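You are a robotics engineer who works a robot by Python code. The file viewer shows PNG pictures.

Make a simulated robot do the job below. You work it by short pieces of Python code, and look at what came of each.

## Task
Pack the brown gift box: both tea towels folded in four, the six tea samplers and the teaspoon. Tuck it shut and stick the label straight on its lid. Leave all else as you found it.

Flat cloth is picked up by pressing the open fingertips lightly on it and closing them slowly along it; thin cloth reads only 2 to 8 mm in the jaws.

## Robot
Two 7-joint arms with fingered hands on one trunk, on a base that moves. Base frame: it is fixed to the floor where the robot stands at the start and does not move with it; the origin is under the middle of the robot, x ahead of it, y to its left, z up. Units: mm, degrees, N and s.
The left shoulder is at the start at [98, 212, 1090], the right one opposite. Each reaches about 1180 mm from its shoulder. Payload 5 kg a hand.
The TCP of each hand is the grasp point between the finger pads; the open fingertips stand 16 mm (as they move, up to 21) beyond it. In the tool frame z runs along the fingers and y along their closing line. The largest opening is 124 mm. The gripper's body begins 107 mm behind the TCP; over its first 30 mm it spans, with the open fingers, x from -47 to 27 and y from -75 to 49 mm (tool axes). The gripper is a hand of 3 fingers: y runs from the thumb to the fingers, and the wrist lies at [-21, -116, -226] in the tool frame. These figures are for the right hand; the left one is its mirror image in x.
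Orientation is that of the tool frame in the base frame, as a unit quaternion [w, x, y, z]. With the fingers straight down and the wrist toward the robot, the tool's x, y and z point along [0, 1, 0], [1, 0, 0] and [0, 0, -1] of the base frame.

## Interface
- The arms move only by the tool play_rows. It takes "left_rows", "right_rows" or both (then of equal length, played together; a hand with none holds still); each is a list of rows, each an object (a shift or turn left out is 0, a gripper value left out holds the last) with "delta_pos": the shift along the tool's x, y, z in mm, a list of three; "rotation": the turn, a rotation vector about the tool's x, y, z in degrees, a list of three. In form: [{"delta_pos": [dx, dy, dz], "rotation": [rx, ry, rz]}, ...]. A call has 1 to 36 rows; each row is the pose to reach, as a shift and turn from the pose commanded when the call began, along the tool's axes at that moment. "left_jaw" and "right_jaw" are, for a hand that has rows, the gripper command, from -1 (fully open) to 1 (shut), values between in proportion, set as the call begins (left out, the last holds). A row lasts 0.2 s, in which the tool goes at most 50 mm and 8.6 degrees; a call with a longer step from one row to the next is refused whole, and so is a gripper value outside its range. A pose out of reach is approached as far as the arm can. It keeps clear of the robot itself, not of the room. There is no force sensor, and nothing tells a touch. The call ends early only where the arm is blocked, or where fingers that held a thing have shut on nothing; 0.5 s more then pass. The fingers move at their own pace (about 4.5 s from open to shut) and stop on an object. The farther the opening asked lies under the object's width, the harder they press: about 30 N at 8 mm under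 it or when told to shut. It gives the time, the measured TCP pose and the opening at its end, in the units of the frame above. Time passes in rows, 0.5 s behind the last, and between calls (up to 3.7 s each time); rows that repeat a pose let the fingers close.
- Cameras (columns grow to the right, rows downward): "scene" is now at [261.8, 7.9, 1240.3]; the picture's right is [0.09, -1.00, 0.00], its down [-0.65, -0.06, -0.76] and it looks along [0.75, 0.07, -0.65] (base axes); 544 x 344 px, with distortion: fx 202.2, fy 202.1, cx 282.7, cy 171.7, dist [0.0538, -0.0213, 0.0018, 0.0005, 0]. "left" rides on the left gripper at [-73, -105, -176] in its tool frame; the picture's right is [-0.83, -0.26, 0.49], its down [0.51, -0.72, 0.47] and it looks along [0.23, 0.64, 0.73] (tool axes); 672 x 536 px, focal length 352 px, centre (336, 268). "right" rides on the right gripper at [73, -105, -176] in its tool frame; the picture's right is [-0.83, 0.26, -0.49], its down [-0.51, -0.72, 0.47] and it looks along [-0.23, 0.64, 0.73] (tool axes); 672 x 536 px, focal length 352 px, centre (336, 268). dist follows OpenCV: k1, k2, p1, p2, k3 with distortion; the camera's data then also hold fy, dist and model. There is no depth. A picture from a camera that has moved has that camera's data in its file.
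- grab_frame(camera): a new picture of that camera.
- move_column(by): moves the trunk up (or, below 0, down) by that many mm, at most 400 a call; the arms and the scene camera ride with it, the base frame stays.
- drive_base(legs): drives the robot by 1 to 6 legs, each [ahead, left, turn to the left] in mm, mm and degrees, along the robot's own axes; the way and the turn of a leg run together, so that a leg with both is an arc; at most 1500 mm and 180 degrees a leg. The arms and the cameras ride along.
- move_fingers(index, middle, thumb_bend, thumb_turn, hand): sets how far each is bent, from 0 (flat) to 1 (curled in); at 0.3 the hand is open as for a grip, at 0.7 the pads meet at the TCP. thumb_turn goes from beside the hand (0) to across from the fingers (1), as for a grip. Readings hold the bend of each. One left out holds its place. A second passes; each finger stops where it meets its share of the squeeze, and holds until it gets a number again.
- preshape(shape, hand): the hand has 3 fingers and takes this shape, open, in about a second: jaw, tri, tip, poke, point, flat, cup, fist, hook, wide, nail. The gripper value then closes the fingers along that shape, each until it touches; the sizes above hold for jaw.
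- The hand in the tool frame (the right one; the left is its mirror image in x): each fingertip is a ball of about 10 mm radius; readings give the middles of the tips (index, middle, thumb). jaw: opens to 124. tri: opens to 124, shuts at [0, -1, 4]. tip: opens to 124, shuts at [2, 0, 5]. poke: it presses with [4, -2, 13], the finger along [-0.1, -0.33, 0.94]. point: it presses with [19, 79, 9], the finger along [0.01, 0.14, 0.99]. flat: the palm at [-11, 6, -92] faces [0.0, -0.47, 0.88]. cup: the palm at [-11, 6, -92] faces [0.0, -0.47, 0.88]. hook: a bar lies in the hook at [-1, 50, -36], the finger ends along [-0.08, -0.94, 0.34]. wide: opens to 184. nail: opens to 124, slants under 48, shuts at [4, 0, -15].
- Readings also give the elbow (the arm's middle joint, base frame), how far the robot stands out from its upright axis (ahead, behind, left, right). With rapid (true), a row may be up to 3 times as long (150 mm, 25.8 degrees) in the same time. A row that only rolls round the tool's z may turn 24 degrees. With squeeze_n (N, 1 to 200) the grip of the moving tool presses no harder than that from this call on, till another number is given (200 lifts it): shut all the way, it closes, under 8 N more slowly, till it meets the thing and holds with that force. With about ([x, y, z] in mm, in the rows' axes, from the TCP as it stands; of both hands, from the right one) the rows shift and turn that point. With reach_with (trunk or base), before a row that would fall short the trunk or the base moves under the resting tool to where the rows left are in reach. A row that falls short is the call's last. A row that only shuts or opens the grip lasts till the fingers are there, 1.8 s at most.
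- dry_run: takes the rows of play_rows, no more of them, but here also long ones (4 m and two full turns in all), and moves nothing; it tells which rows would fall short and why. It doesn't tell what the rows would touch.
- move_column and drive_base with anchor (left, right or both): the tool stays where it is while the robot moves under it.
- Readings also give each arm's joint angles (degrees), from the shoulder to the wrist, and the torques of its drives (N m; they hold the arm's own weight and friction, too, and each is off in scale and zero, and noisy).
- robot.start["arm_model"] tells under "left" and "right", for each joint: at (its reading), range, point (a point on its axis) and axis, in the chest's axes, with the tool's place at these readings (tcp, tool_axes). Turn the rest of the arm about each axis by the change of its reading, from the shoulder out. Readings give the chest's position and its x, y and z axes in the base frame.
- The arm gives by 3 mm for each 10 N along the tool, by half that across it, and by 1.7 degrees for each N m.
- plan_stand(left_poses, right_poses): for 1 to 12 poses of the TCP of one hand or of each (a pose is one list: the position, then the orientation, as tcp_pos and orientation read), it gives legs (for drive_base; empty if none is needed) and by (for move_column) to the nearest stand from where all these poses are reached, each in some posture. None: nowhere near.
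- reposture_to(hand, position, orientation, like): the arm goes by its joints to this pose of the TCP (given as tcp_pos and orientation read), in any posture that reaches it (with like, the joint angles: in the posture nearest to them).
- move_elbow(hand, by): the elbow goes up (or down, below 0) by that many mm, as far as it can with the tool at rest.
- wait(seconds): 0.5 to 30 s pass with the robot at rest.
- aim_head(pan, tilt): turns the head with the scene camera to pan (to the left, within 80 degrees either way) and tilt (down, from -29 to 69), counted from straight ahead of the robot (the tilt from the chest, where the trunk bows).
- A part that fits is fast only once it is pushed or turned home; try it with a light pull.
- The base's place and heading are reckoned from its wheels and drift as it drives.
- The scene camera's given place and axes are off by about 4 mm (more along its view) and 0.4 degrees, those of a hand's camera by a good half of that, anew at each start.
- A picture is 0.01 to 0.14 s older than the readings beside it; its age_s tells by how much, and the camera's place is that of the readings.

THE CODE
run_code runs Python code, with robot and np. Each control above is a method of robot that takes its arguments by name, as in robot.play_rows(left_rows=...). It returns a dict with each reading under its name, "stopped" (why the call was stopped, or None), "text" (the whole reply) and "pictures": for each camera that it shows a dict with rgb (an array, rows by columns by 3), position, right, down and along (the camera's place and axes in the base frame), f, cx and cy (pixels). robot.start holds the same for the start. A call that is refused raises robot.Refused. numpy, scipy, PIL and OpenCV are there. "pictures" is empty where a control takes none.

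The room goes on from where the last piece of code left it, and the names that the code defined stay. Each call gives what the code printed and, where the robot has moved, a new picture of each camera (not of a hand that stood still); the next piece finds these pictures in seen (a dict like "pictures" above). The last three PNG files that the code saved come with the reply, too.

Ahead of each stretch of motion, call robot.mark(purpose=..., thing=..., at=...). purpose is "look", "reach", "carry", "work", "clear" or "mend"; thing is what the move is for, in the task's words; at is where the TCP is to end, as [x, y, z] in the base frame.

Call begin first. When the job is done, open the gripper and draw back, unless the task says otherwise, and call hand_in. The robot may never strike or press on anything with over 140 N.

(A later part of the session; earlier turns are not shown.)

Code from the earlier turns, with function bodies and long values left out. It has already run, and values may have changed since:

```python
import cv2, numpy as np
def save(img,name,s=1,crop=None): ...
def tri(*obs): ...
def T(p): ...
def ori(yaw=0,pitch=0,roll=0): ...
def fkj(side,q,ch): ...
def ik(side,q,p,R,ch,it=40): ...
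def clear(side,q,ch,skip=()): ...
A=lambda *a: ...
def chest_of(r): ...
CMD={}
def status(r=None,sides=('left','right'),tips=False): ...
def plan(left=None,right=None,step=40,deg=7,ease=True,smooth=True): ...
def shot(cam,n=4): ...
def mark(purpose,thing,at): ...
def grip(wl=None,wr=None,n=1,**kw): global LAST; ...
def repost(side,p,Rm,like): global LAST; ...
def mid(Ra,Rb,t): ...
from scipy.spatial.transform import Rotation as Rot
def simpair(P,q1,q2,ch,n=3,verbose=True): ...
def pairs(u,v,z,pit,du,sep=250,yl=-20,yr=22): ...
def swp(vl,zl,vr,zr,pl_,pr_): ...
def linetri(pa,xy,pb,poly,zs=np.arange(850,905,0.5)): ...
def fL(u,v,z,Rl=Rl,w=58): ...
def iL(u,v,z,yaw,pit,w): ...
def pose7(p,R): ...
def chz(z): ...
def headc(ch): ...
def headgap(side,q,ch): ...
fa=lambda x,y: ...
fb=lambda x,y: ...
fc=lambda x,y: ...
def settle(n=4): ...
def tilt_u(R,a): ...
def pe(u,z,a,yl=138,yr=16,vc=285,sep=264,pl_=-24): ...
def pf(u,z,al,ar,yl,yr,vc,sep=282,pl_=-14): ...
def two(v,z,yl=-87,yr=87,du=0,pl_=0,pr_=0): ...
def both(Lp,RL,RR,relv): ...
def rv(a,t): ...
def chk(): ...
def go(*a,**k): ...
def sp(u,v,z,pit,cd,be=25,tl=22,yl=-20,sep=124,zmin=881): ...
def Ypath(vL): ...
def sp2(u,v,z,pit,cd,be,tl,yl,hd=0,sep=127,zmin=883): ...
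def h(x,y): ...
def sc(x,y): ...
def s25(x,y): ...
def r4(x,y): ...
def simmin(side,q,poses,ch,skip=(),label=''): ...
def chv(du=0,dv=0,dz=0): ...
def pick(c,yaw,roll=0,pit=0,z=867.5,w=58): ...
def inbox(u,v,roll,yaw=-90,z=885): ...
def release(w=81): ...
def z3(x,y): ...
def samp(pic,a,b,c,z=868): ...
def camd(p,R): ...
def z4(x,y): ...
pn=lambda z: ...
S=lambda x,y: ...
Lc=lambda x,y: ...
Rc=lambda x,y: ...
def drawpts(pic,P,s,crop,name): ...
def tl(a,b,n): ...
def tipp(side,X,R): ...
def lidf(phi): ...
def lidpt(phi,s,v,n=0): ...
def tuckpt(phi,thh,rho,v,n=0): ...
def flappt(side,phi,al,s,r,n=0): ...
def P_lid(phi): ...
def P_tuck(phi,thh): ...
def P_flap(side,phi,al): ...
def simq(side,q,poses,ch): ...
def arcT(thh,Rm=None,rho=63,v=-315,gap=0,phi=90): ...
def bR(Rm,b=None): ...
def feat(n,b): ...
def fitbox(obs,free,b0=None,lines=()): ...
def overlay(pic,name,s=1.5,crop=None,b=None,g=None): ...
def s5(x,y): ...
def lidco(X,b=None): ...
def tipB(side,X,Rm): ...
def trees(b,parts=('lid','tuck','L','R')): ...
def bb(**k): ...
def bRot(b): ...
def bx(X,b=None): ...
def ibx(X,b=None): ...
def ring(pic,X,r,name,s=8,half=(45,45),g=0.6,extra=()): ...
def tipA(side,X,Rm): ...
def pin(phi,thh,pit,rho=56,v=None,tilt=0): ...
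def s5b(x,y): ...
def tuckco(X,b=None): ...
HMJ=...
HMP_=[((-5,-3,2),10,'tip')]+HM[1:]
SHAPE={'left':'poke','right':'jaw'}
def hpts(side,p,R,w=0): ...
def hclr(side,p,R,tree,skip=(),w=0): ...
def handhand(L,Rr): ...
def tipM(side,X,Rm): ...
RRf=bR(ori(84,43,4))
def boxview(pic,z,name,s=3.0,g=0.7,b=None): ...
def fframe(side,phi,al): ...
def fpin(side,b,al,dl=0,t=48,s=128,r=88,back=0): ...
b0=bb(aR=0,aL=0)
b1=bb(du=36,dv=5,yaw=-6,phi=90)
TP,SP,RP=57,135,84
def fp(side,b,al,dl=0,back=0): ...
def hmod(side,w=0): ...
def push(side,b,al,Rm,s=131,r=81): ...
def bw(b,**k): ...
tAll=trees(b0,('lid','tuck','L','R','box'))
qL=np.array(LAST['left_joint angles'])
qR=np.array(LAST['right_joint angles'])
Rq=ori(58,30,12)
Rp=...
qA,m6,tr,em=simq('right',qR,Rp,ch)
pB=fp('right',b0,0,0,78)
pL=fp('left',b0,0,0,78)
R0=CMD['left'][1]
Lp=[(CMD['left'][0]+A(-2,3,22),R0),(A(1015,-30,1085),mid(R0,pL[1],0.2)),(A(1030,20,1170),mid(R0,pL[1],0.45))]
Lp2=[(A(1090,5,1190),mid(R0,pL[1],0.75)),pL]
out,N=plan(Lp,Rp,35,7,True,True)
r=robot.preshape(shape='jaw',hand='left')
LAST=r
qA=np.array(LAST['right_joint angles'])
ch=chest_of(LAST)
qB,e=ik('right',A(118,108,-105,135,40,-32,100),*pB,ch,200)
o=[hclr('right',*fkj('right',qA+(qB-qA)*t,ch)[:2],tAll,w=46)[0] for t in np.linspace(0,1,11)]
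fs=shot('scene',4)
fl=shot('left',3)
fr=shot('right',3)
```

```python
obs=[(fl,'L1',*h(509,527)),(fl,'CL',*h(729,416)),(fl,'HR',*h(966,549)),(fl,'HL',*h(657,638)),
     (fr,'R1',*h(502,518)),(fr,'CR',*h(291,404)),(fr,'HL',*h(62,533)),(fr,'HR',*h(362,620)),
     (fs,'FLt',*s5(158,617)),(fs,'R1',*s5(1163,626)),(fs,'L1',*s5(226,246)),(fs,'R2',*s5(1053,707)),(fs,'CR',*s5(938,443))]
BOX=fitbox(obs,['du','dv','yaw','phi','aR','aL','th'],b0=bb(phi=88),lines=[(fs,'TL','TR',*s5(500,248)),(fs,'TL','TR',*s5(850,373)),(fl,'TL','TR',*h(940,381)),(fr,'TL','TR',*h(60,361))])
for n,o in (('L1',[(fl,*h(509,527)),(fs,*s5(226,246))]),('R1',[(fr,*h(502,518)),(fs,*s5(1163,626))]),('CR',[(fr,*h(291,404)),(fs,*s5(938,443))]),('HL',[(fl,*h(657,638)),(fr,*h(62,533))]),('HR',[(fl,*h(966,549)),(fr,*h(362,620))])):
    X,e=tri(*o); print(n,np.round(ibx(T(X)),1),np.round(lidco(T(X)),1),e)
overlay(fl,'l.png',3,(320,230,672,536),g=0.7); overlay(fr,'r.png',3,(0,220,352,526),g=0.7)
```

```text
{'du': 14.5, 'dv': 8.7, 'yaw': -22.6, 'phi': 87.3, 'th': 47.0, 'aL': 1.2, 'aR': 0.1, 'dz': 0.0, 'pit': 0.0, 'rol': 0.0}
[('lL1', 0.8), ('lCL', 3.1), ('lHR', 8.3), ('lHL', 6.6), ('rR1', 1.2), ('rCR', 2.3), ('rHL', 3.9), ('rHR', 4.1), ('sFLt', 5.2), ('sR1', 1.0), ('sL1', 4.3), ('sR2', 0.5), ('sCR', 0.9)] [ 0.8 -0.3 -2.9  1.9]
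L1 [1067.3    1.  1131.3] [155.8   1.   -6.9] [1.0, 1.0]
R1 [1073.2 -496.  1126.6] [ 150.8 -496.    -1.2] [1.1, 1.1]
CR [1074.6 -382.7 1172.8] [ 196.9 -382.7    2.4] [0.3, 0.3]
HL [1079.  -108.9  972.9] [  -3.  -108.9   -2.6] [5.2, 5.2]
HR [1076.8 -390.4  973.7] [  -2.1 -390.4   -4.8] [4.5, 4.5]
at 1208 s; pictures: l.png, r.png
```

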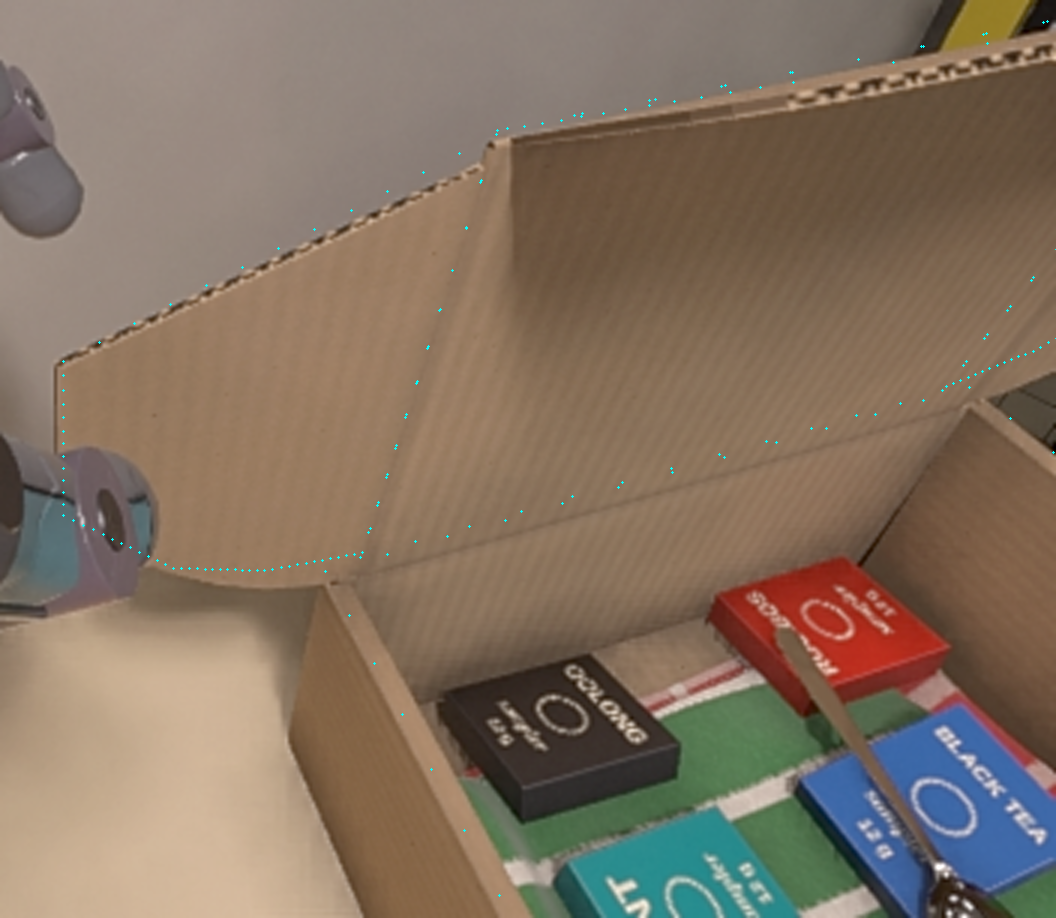

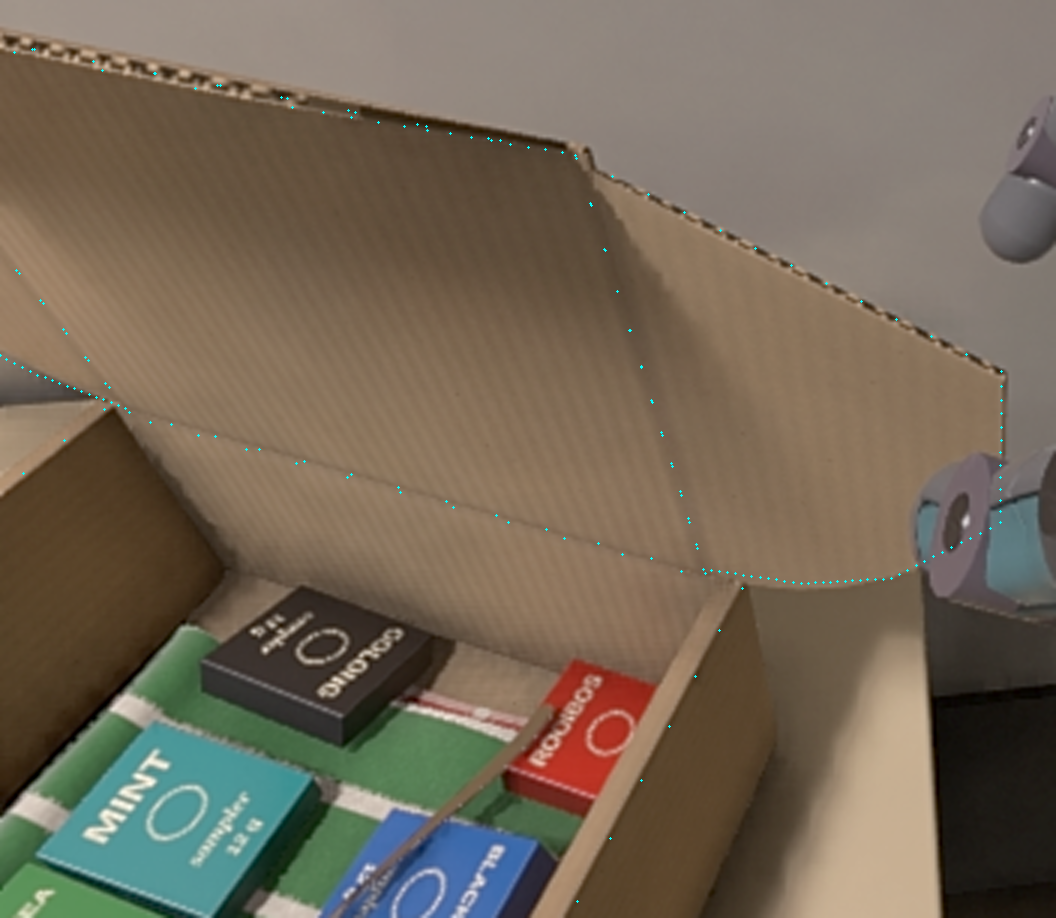

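```python
b0=bb(aL=0.5,aR=0)
Lp=[fp('left',b0,1,0,48),fp('left',b0,1,0,0)]; Rp=[fp('right',b0,0,0,48),fp('right',b0,0,0,0)]
mark('reach','side flaps of the lid',Rp[-1][0])
go(left=Lp,right=Rp,wl=30,wr=30,step=16)
fl=shot('left',1); fr=shot('right',1)
overlay(fl,'l.png',1.5,g=0.7); overlay(fr,'r.png',1.5,g=0.7)
```

```text
t 1209.8 stopped None base [381.6, -41.9, 21.0] chest [ 381.5 -114.1 1344.7]
left tcp [1163.9  -74.7 1111.4] err [-0.8 -0.   0.6] [ 0.1 -0.  -0.2] w 30.9 elb [ 754.3  377.2 1302. ] q [100.  30. -89.  83. 102. -40.  24.] {'flaps': (23, 'thumb'), 'wall': (55, 'knuckle'), 'lid': (82, 'thumb')}
right tcp [ 998.5 -477.2 1110.9] err [-0.3  0.7  0.1] [-0.1 -0.3  0.2] w 28.2 elb [ 461.1 -799.  1342. ] q [101. 101. -94. 129.  54. -40.  87.] {'flaps': (53, 'knuckle'), 'sign': (130, 'thumb'), 'lid': (133, 'knuckle')}
at 1210 s; pictures: scene, right, left, l.png, r.png
```

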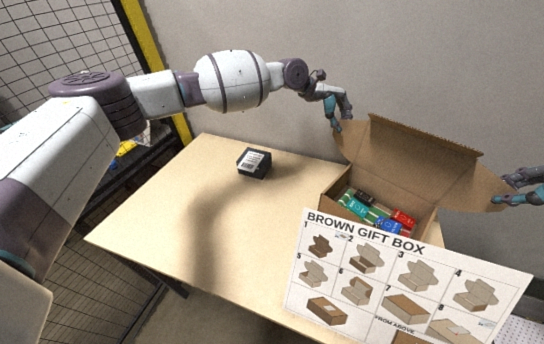

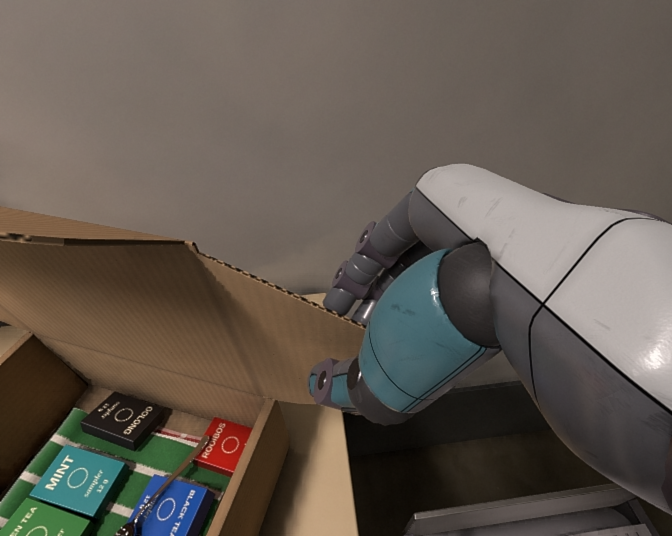

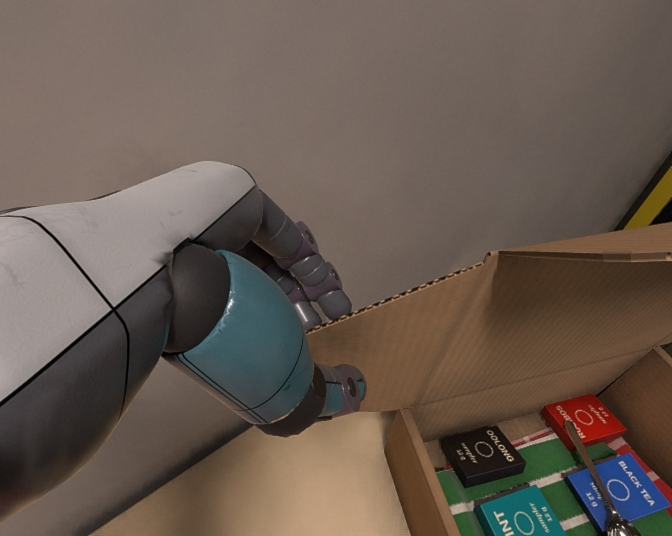

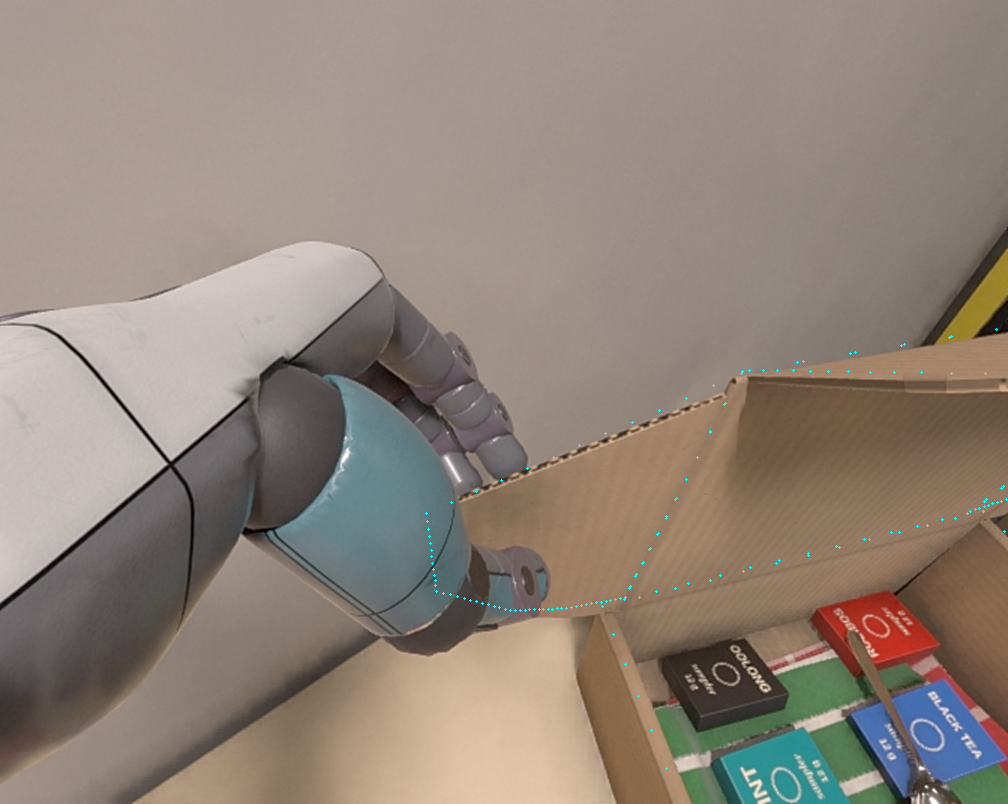

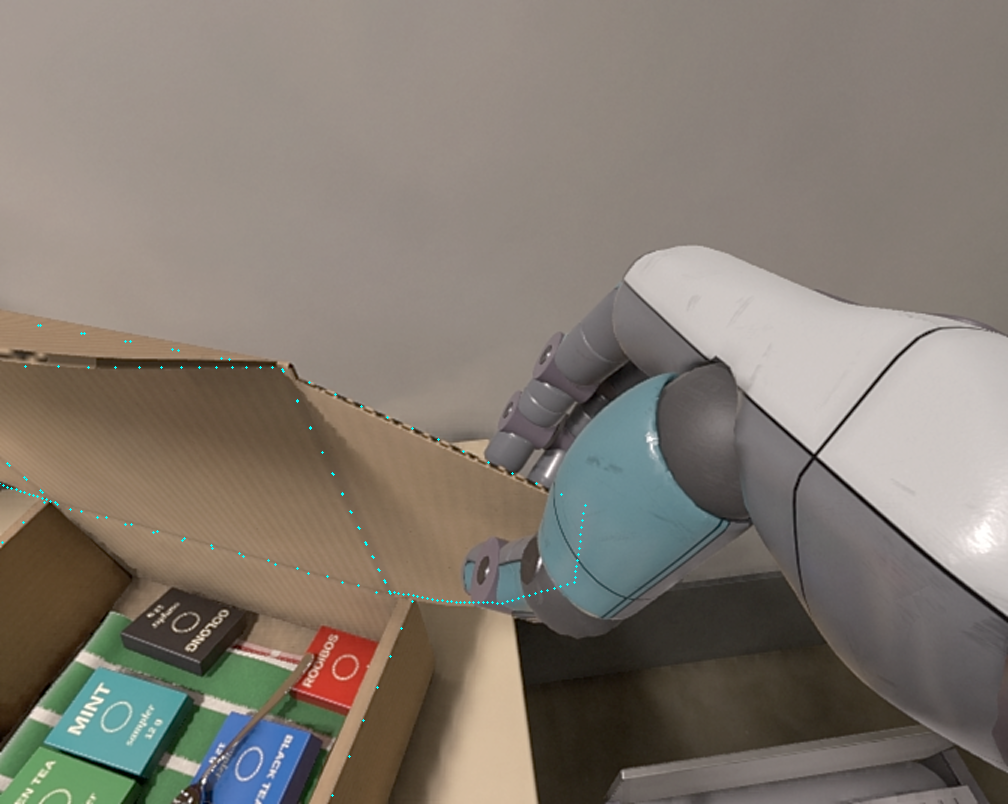

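```python
grip(wl=0,wr=0)
def bmix(a,c,t): return {k:a[k]+(c[k]-a[k])*t for k in a}
b1=bw(b0,du=36,dv=3,yaw=-6,phi=90)
seq=[(0.2,4,5),(0.45,10,10),(0.7,17,11),(0.9,25,9),(1,33,6)]
Lp=[fp('left',bw(bmix(b0,b1,t),dz=0.7),al,dl) for t,al,dl in seq]; Rp=[fp('right',bw(bmix(b0,b1,t),dz=0.7),al,dl) for t,al,dl in seq]
ch=chest_of(LAST); simpair(list(zip(Lp,Rp)),np.array(LAST['left_joint angles']),np.array(LAST['right_joint angles']),ch)
mark('work','side flaps of the lid',Rp[-1][0])
go(left=Lp,right=Rp,step=8,deg=3)
fs=shot('scene',4); fl=shot('left',3); fr=shot('right',3)
status(LAST,tips=True)
b=bw(b1,aL=33,aR=33)
overlay(fs,'s.png',5,(290,70,544,270),b,g=0.7); overlay(fl,'l.png',b=b,g=0.7); overlay(fr,'r.png',b=b,g=0.7)
```

```text
t 1212.0 None
left cmd [1164.7  -74.7 1110.8] err [-0.7 -0.8  0.4] [-0.2 -0.1 -0.2] w 0.0 [[-7.2, 4.7, 4.1], [15.8, 5.0, 3.4], [-0.3, -12.0, 2.8]] [43.29, 3.1, 18.69, -0.29, -0.21, 0.92, -0.17]
right cmd [ 998.8 -477.9 1110.8] err [ 0.   0.4 -0.6] [-0.1 -0.3  0.2] w 0.0 [[6.9, 8.2, 4.4], [-15.1, 7.8, 5.1], [0.5, -8.5, 3.0]] [10.82, 4.18, 17.64, 0.24, -0.7, 0.41, 0.21]
[1084. -271. 1111.] err 0 gap 427 L [104  35 -95  92  85 -30  47] R [101  99 -96 130  43 -41  97] {'flaps': (1, 'lthumb'), 'wall': (61, 'lknuckle')}
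[1085. -264. 1111.] err 0 gap 382 L [102  38 -95 102  51 -35  84] R [102  97 -98 131  32 -46 108] {'flaps': (-22, 'lthumb')}
[1083. -258. 1111.] err 0 gap 339 L [ 99  39 -90 109  37 -49 101] R [102  94 -98 130  30 -50 113] {'flaps': (-20, 'lthumb')}
[1079. -253. 1112.] err 0 gap 301 L [ 98  38 -89 113  33 -62 112] R [103  92 -97 130  32 -55 115] {'flaps': (-9, 'lknuckle'), 'lid': (68, 'lthumb')}
[1071. -251. 1112.] err 0 gap 270 L [ 97  36 -88 115  33 -72 119] R [104  90 -97 130  34 -62 119] {'flaps': (-19, 'lknuckle'), 'lid': (65, 'lthumb')}
t 1216.1 stopped None base [381.6, -41.8, 21.1] chest [ 381.8 -114.2 1344.7]
left tcp [1093.5  -45.2 1112.7] err [0.7 2.5 1. ] [-0.4 -0.4  0.2] w 0.0 elb [ 721.8  413.3 1276.1] q [ 96.  36. -87. 116.  32. -72. 118.] {'flaps': (-19, 'knuckle'), 'lid': (67, 'thumb'), 'sign': (160, 'fore')}
right tcp [1050.  -455.8 1111. ] err [-0.1 -1.4 -0.7] [-0.3 -0.  -0.1] w 0.0 elb [ 551.3 -785.7 1333.9] q [102.  90. -95. 130.  34. -62. 119.] {'flaps': (15, 'knuckle'), 'lid': (93, 'thumb'), 'sign': (127, 'fore')}
t 1216.1 stopped None base [381.6, -41.8, 21.1] chest [ 381.8 -114.2 1344.7]
left tcp [1093.5  -45.2 1112.7] err [0.7 2.5 1. ] [-0.4 -0.4  0.2] w 0.0 elb [ 721.8  413.3 1276.1] q [ 96.  36. -87. 116.  32. -72. 118.] {'flaps': (-19, 'knuckle'), 'lid': (67, 'thumb'), 'sign': (160, 'fore')}
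   tips [[-7.2, 4.7, 4.1], [16.2, 6.4, 4.8], [0.6, -12.4, 2.9]] bend [0.7, 0.71, 0.69, 1.0] tau [35.14, -2.22, 16.66, 3.04, -1.21, 0.86, -0.03]
right tcp [1050.  -455.8 1111. ] err [-0.1 -1.4 -0.7] [-0.3 -0.  -0.1] w 0.0 elb [ 551.3 -785.7 1333.9] q [102.  90. -95. 130.  34. -62. 119.] {'flaps': (15, 'knuckle'), 'lid': (93, 'thumb'), 'sign': (127, 'fore')}
   tips [[5.7, 7.8, 3.2], [-15.7, 8.4, 5.1], [-1.0, -9.0, 3.1]] bend [0.7, 0.7, 0.7, 1.0] tau [17.43, 0.13, 18.17, 2.31, -0.99, 0.73, 0.28]
at 1216 s; pictures: scene, right, left, s.png, l.png, r.png
```

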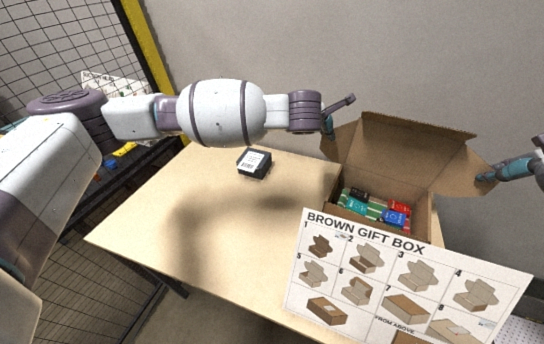

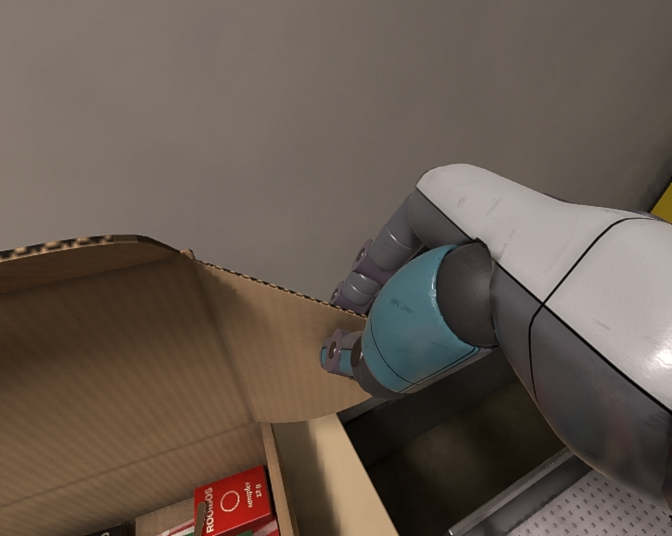

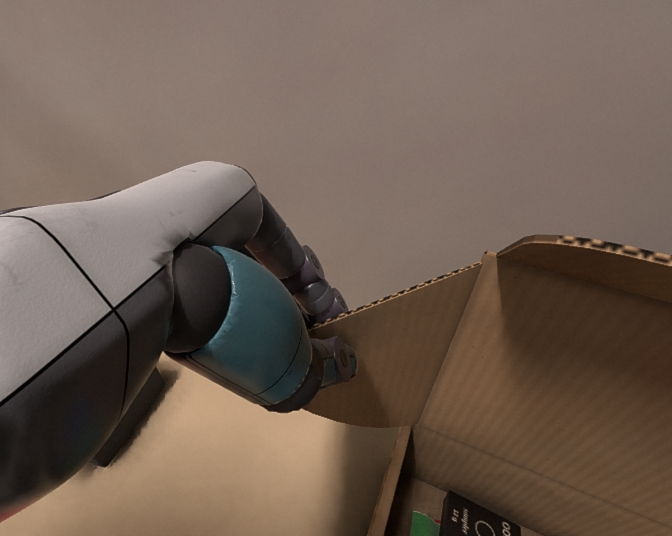

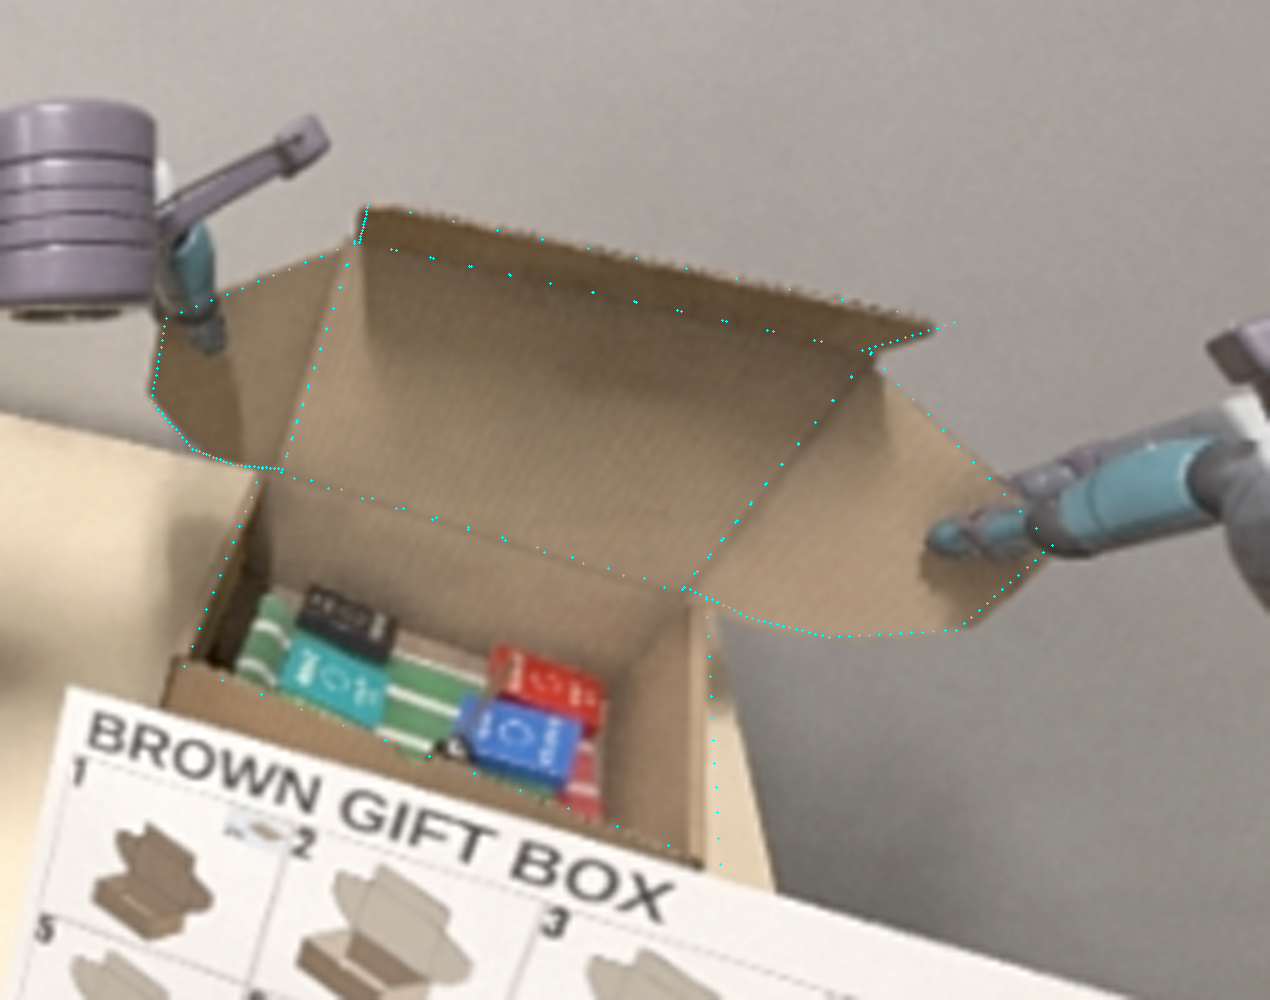

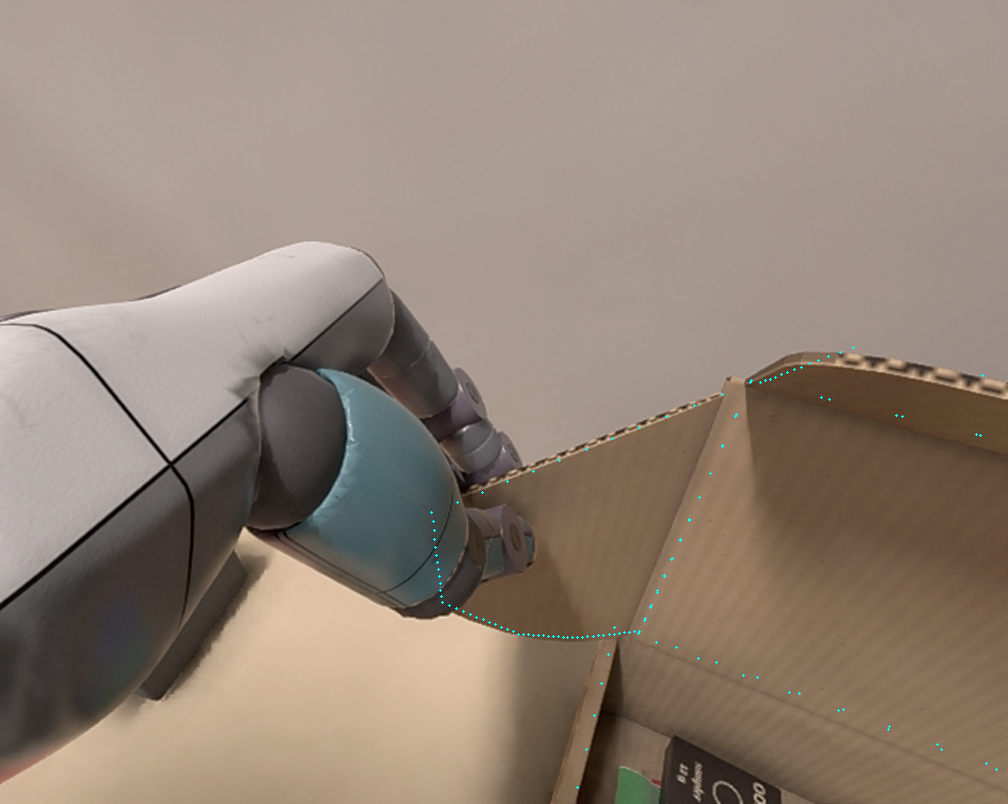

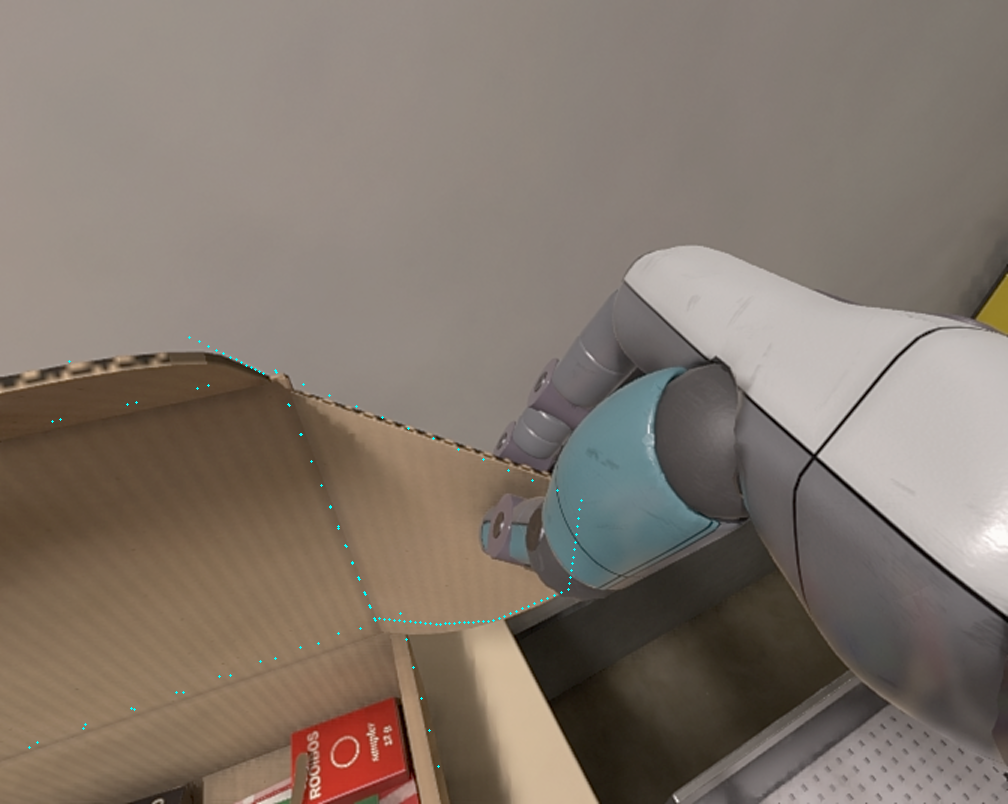

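```python
BOX=bw(b1,aL=30,aR=30)
obs=[(fl,'CL',*h(735,378)),(fl,'HL',*h(618,640)),(fr,'CR',*h(281,375)),(fr,'HR',*h(392,637)),
     (fs,'FLt',*s5(174,657)),(fs,'FRt',*s5(706,866)),(fs,'R2',*s5(972,625)),(fs,'L2',*s5(152,395)),(fs,'CR',*s5(877,352)),(fs,'CL',*s5(352,238))]
BOX=fitbox(obs,['du','dv','yaw','phi','aR','aL'],lines=[(fl,'CL','L1',*h(560,457)),(fr,'CR','R1',*h(480,457))])
fs=shot('scene',8)
boxview(fs,888,'s.png'); boxview(fr,885,'r.png'); save(fs['rgb'],'l.png',12,(335,180,435,250))
```

```text
{'du': 32.1, 'dv': 7.5, 'yaw': -7.7, 'phi': 91.1, 'th': 47.0, 'aL': 34.4, 'aR': 25.2, 'dz': 0.0, 'pit': 0.0, 'rol': 0.0}
[('lCL', 4.5), ('lHL', 6.5), ('rCR', 3.0), ('rHR', 5.5), ('sFLt', 3.5), ('sFRt', 3.6), ('sR2', 2.1), ('sL2', 3.1), ('sCR', 3.5), ('sCL', 1.4)] [ 2.2 -3.1]
at 1216 s; pictures: s.png, r.png, l.png
```

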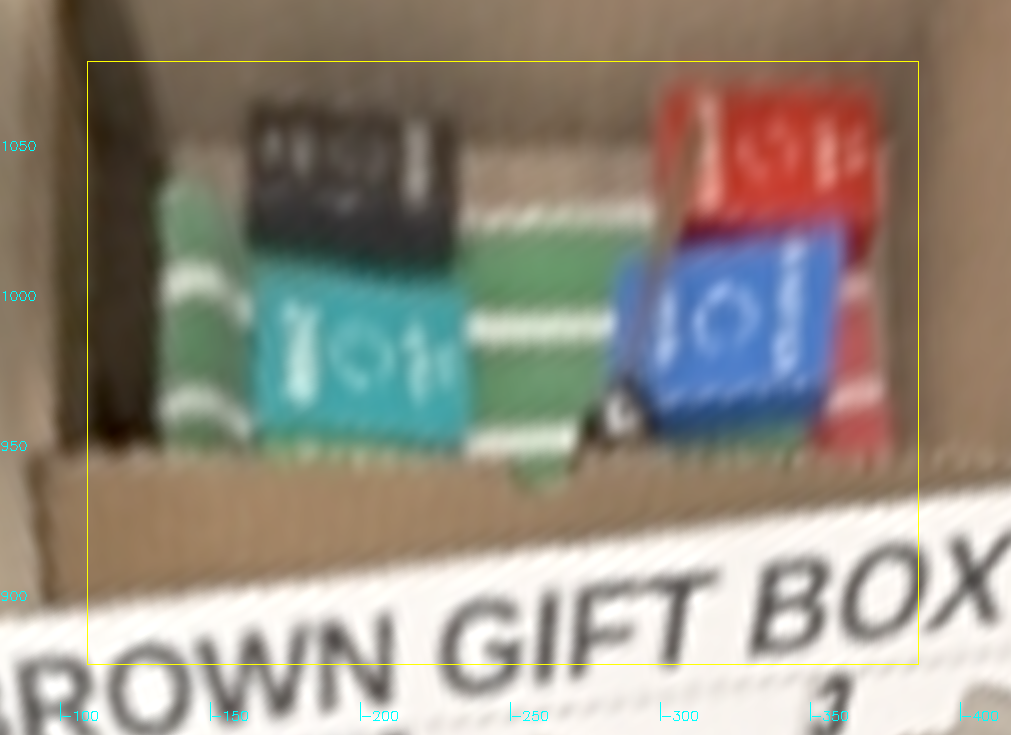

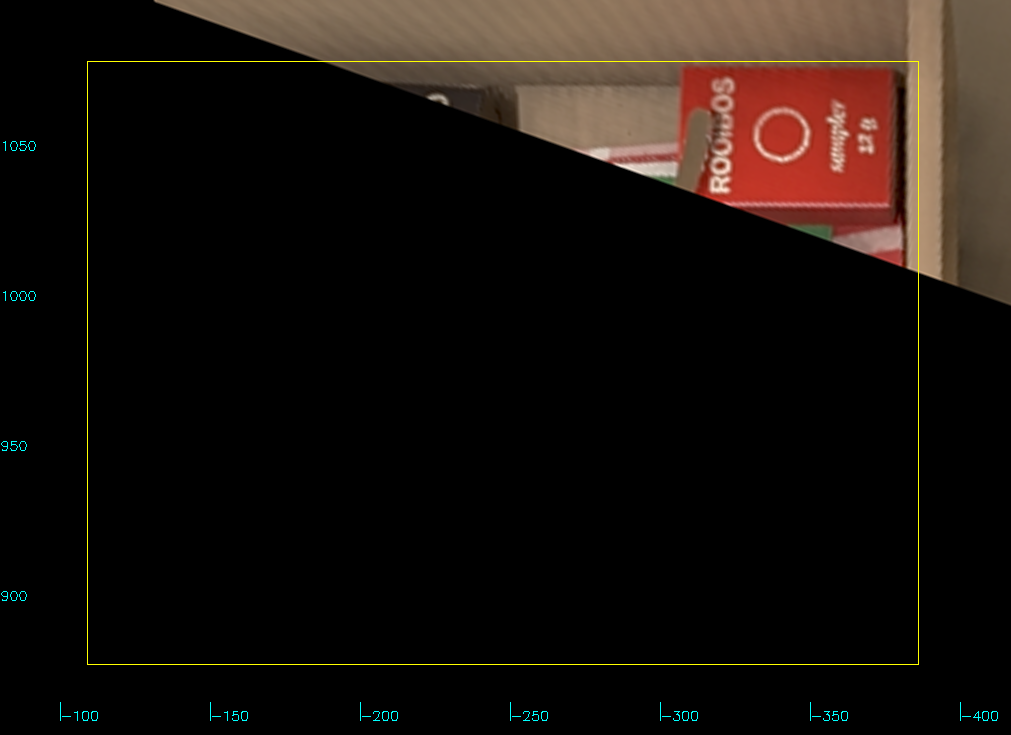

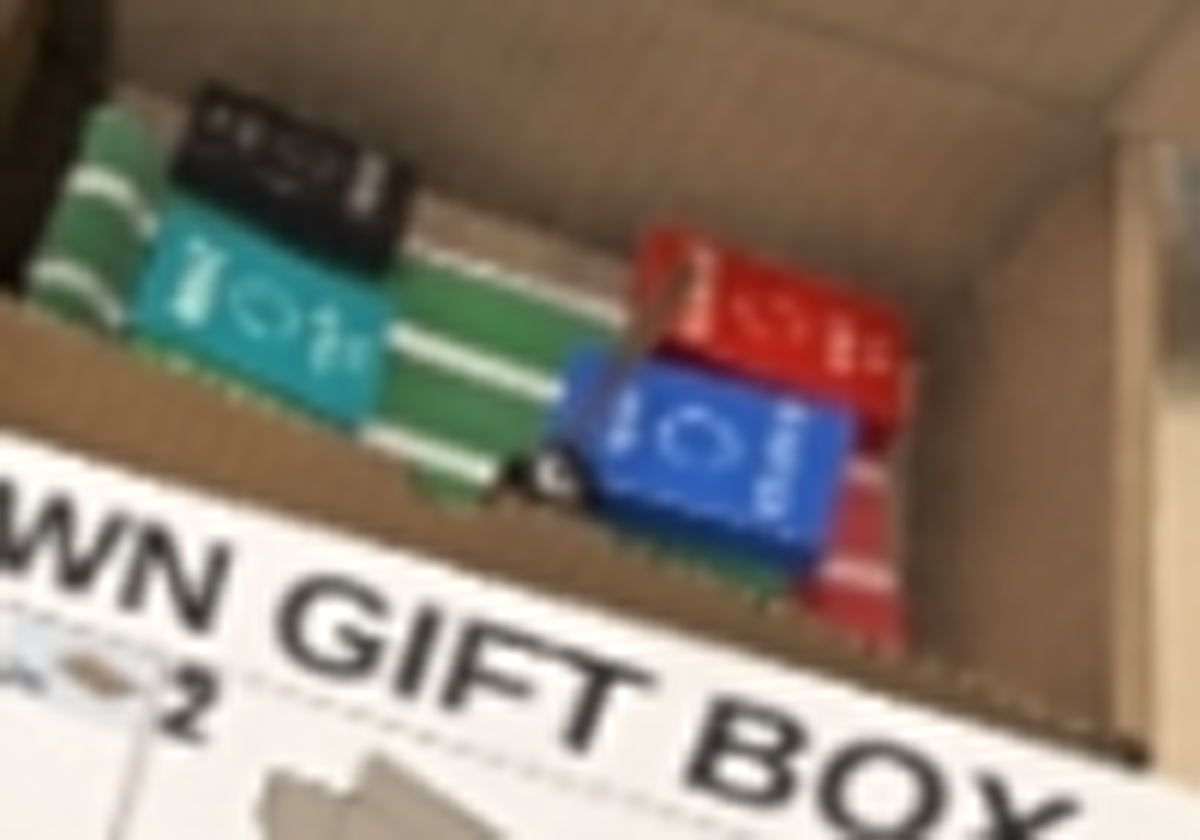

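```python
b1=bw(b1,du=35,dv=3,yaw=-6.3,phi=90,dz=0)
seq=[(44,0),(55,-8),(66,-16)]
Lp=[fp('left',b1,al,dl) for al,dl in seq]; Rp=[fp('right',b1,al+1,dl) for al,dl in seq]
ch=chest_of(LAST); simpair(list(zip(Lp,Rp)),np.array(LAST['left_joint angles']),np.array(LAST['right_joint angles']),ch)
mark('work','side flaps of the lid',Rp[-1][0])
go(left=Lp,right=Rp,step=10,deg=4.5)
fs=shot('scene',4); fl=shot('left',3); fr=shot('right',3)
status(LAST,tips=True)
b=bw(b1,aL=66,aR=66)
overlay(fs,'s.png',5,(290,70,544,270),b,g=0.7); overlay(fl,'l.png',b=b,g=0.7); overlay(fr,'r.png',b=b,g=0.7)
```

```text
[1057. -249. 1111.] err 0 gap 237 L [ 96  33 -86 116  36 -80 125] R [103  87 -95 132  37 -72 128] {'flaps': (-21, 'lknuckle'), 'lid': (61, 'lthumb')}
[1047. -248. 1111.] err 0 gap 227 L [ 95  31 -83 116  41 -86 131] R [103  85 -94 133  44 -77 135] {'flaps': (-18, 'lknuckle'), 'lid': (58, 'lthumb')}
[1039. -247. 1111.] err 0 gap 224 L [ 94  29 -81 115  44 -90 139] R [104  83 -93 133  49 -80 143] {'flaps': (-8, 'lknuckle'), 'lid': (56, 'lthumb')}
t 1218.2 stopped None base [381.6, -41.8, 21.1] chest [ 381.2 -114.  1345.1]
left tcp [1058.9  -77.  1113.3] err [0.8 3.8 2.3] [ 0.6 -0.8  0.6] w 0.0 elb [ 752.8  369.2 1258.1] q [ 94.  30. -81. 116.  43. -90. 139.] {'flaps': (1, 'knuckle'), 'lid': (58, 'thumb'), 'sign': (161, 'fore')}
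right tcp [1020.6 -415.7 1111.1] err [-0.2 -2.   0.1] [-0.8 -0.1 -0.2] w 0.0 elb [ 602.8 -769.7 1337.1] q [106.  83. -95. 133.  48. -80. 143.] {'flaps': (52, 'knuckle'), 'lid': (89, 'thumb'), 'sign': (133, 'fore')}
t 1218.2 stopped None base [381.6, -41.8, 21.1] chest [ 381.2 -114.  1345.1]
left tcp [1058.9  -77.  1113.3] err [0.8 3.8 2.3] [ 0.6 -0.8  0.6] w 0.0 elb [ 752.8  369.2 1258.1] q [ 94.  30. -81. 116.  43. -90. 139.] {'flaps': (1, 'knuckle'), 'lid': (58, 'thumb'), 'sign': (161, 'fore')}
   tips [[-7.2, 4.7, 4.1], [15.6, 4.3, 3.8], [0.1, -13.4, 3.6]] bend [0.7, 0.71, 0.69, 1.0] tau [34.98, -4.06, 16.1, 4.08, -0.55, 1.38, -0.08]
right tcp [1020.6 -415.7 1111.1] err [-0.2 -2.   0.1] [-0.8 -0.1 -0.2] w 0.0 elb [ 602.8 -769.7 1337.1] q [106.  83. -95. 133.  48. -80. 143.] {'flaps': (52, 'knuckle'), 'lid': (89, 'thumb'), 'sign': (133, 'fore')}
   tips [[5.5, 7.3, 4.1], [-16.0, 6.6, 3.9], [-0.2, -9.5, 3.3]] bend [0.71, 0.71, 0.7, 1.0] tau [18.19, -2.62, 16.1, 1.7, -0.69, 0.93, -0.03]
at 1219 s; pictures: scene, right, left, s.png, l.png, r.png
```

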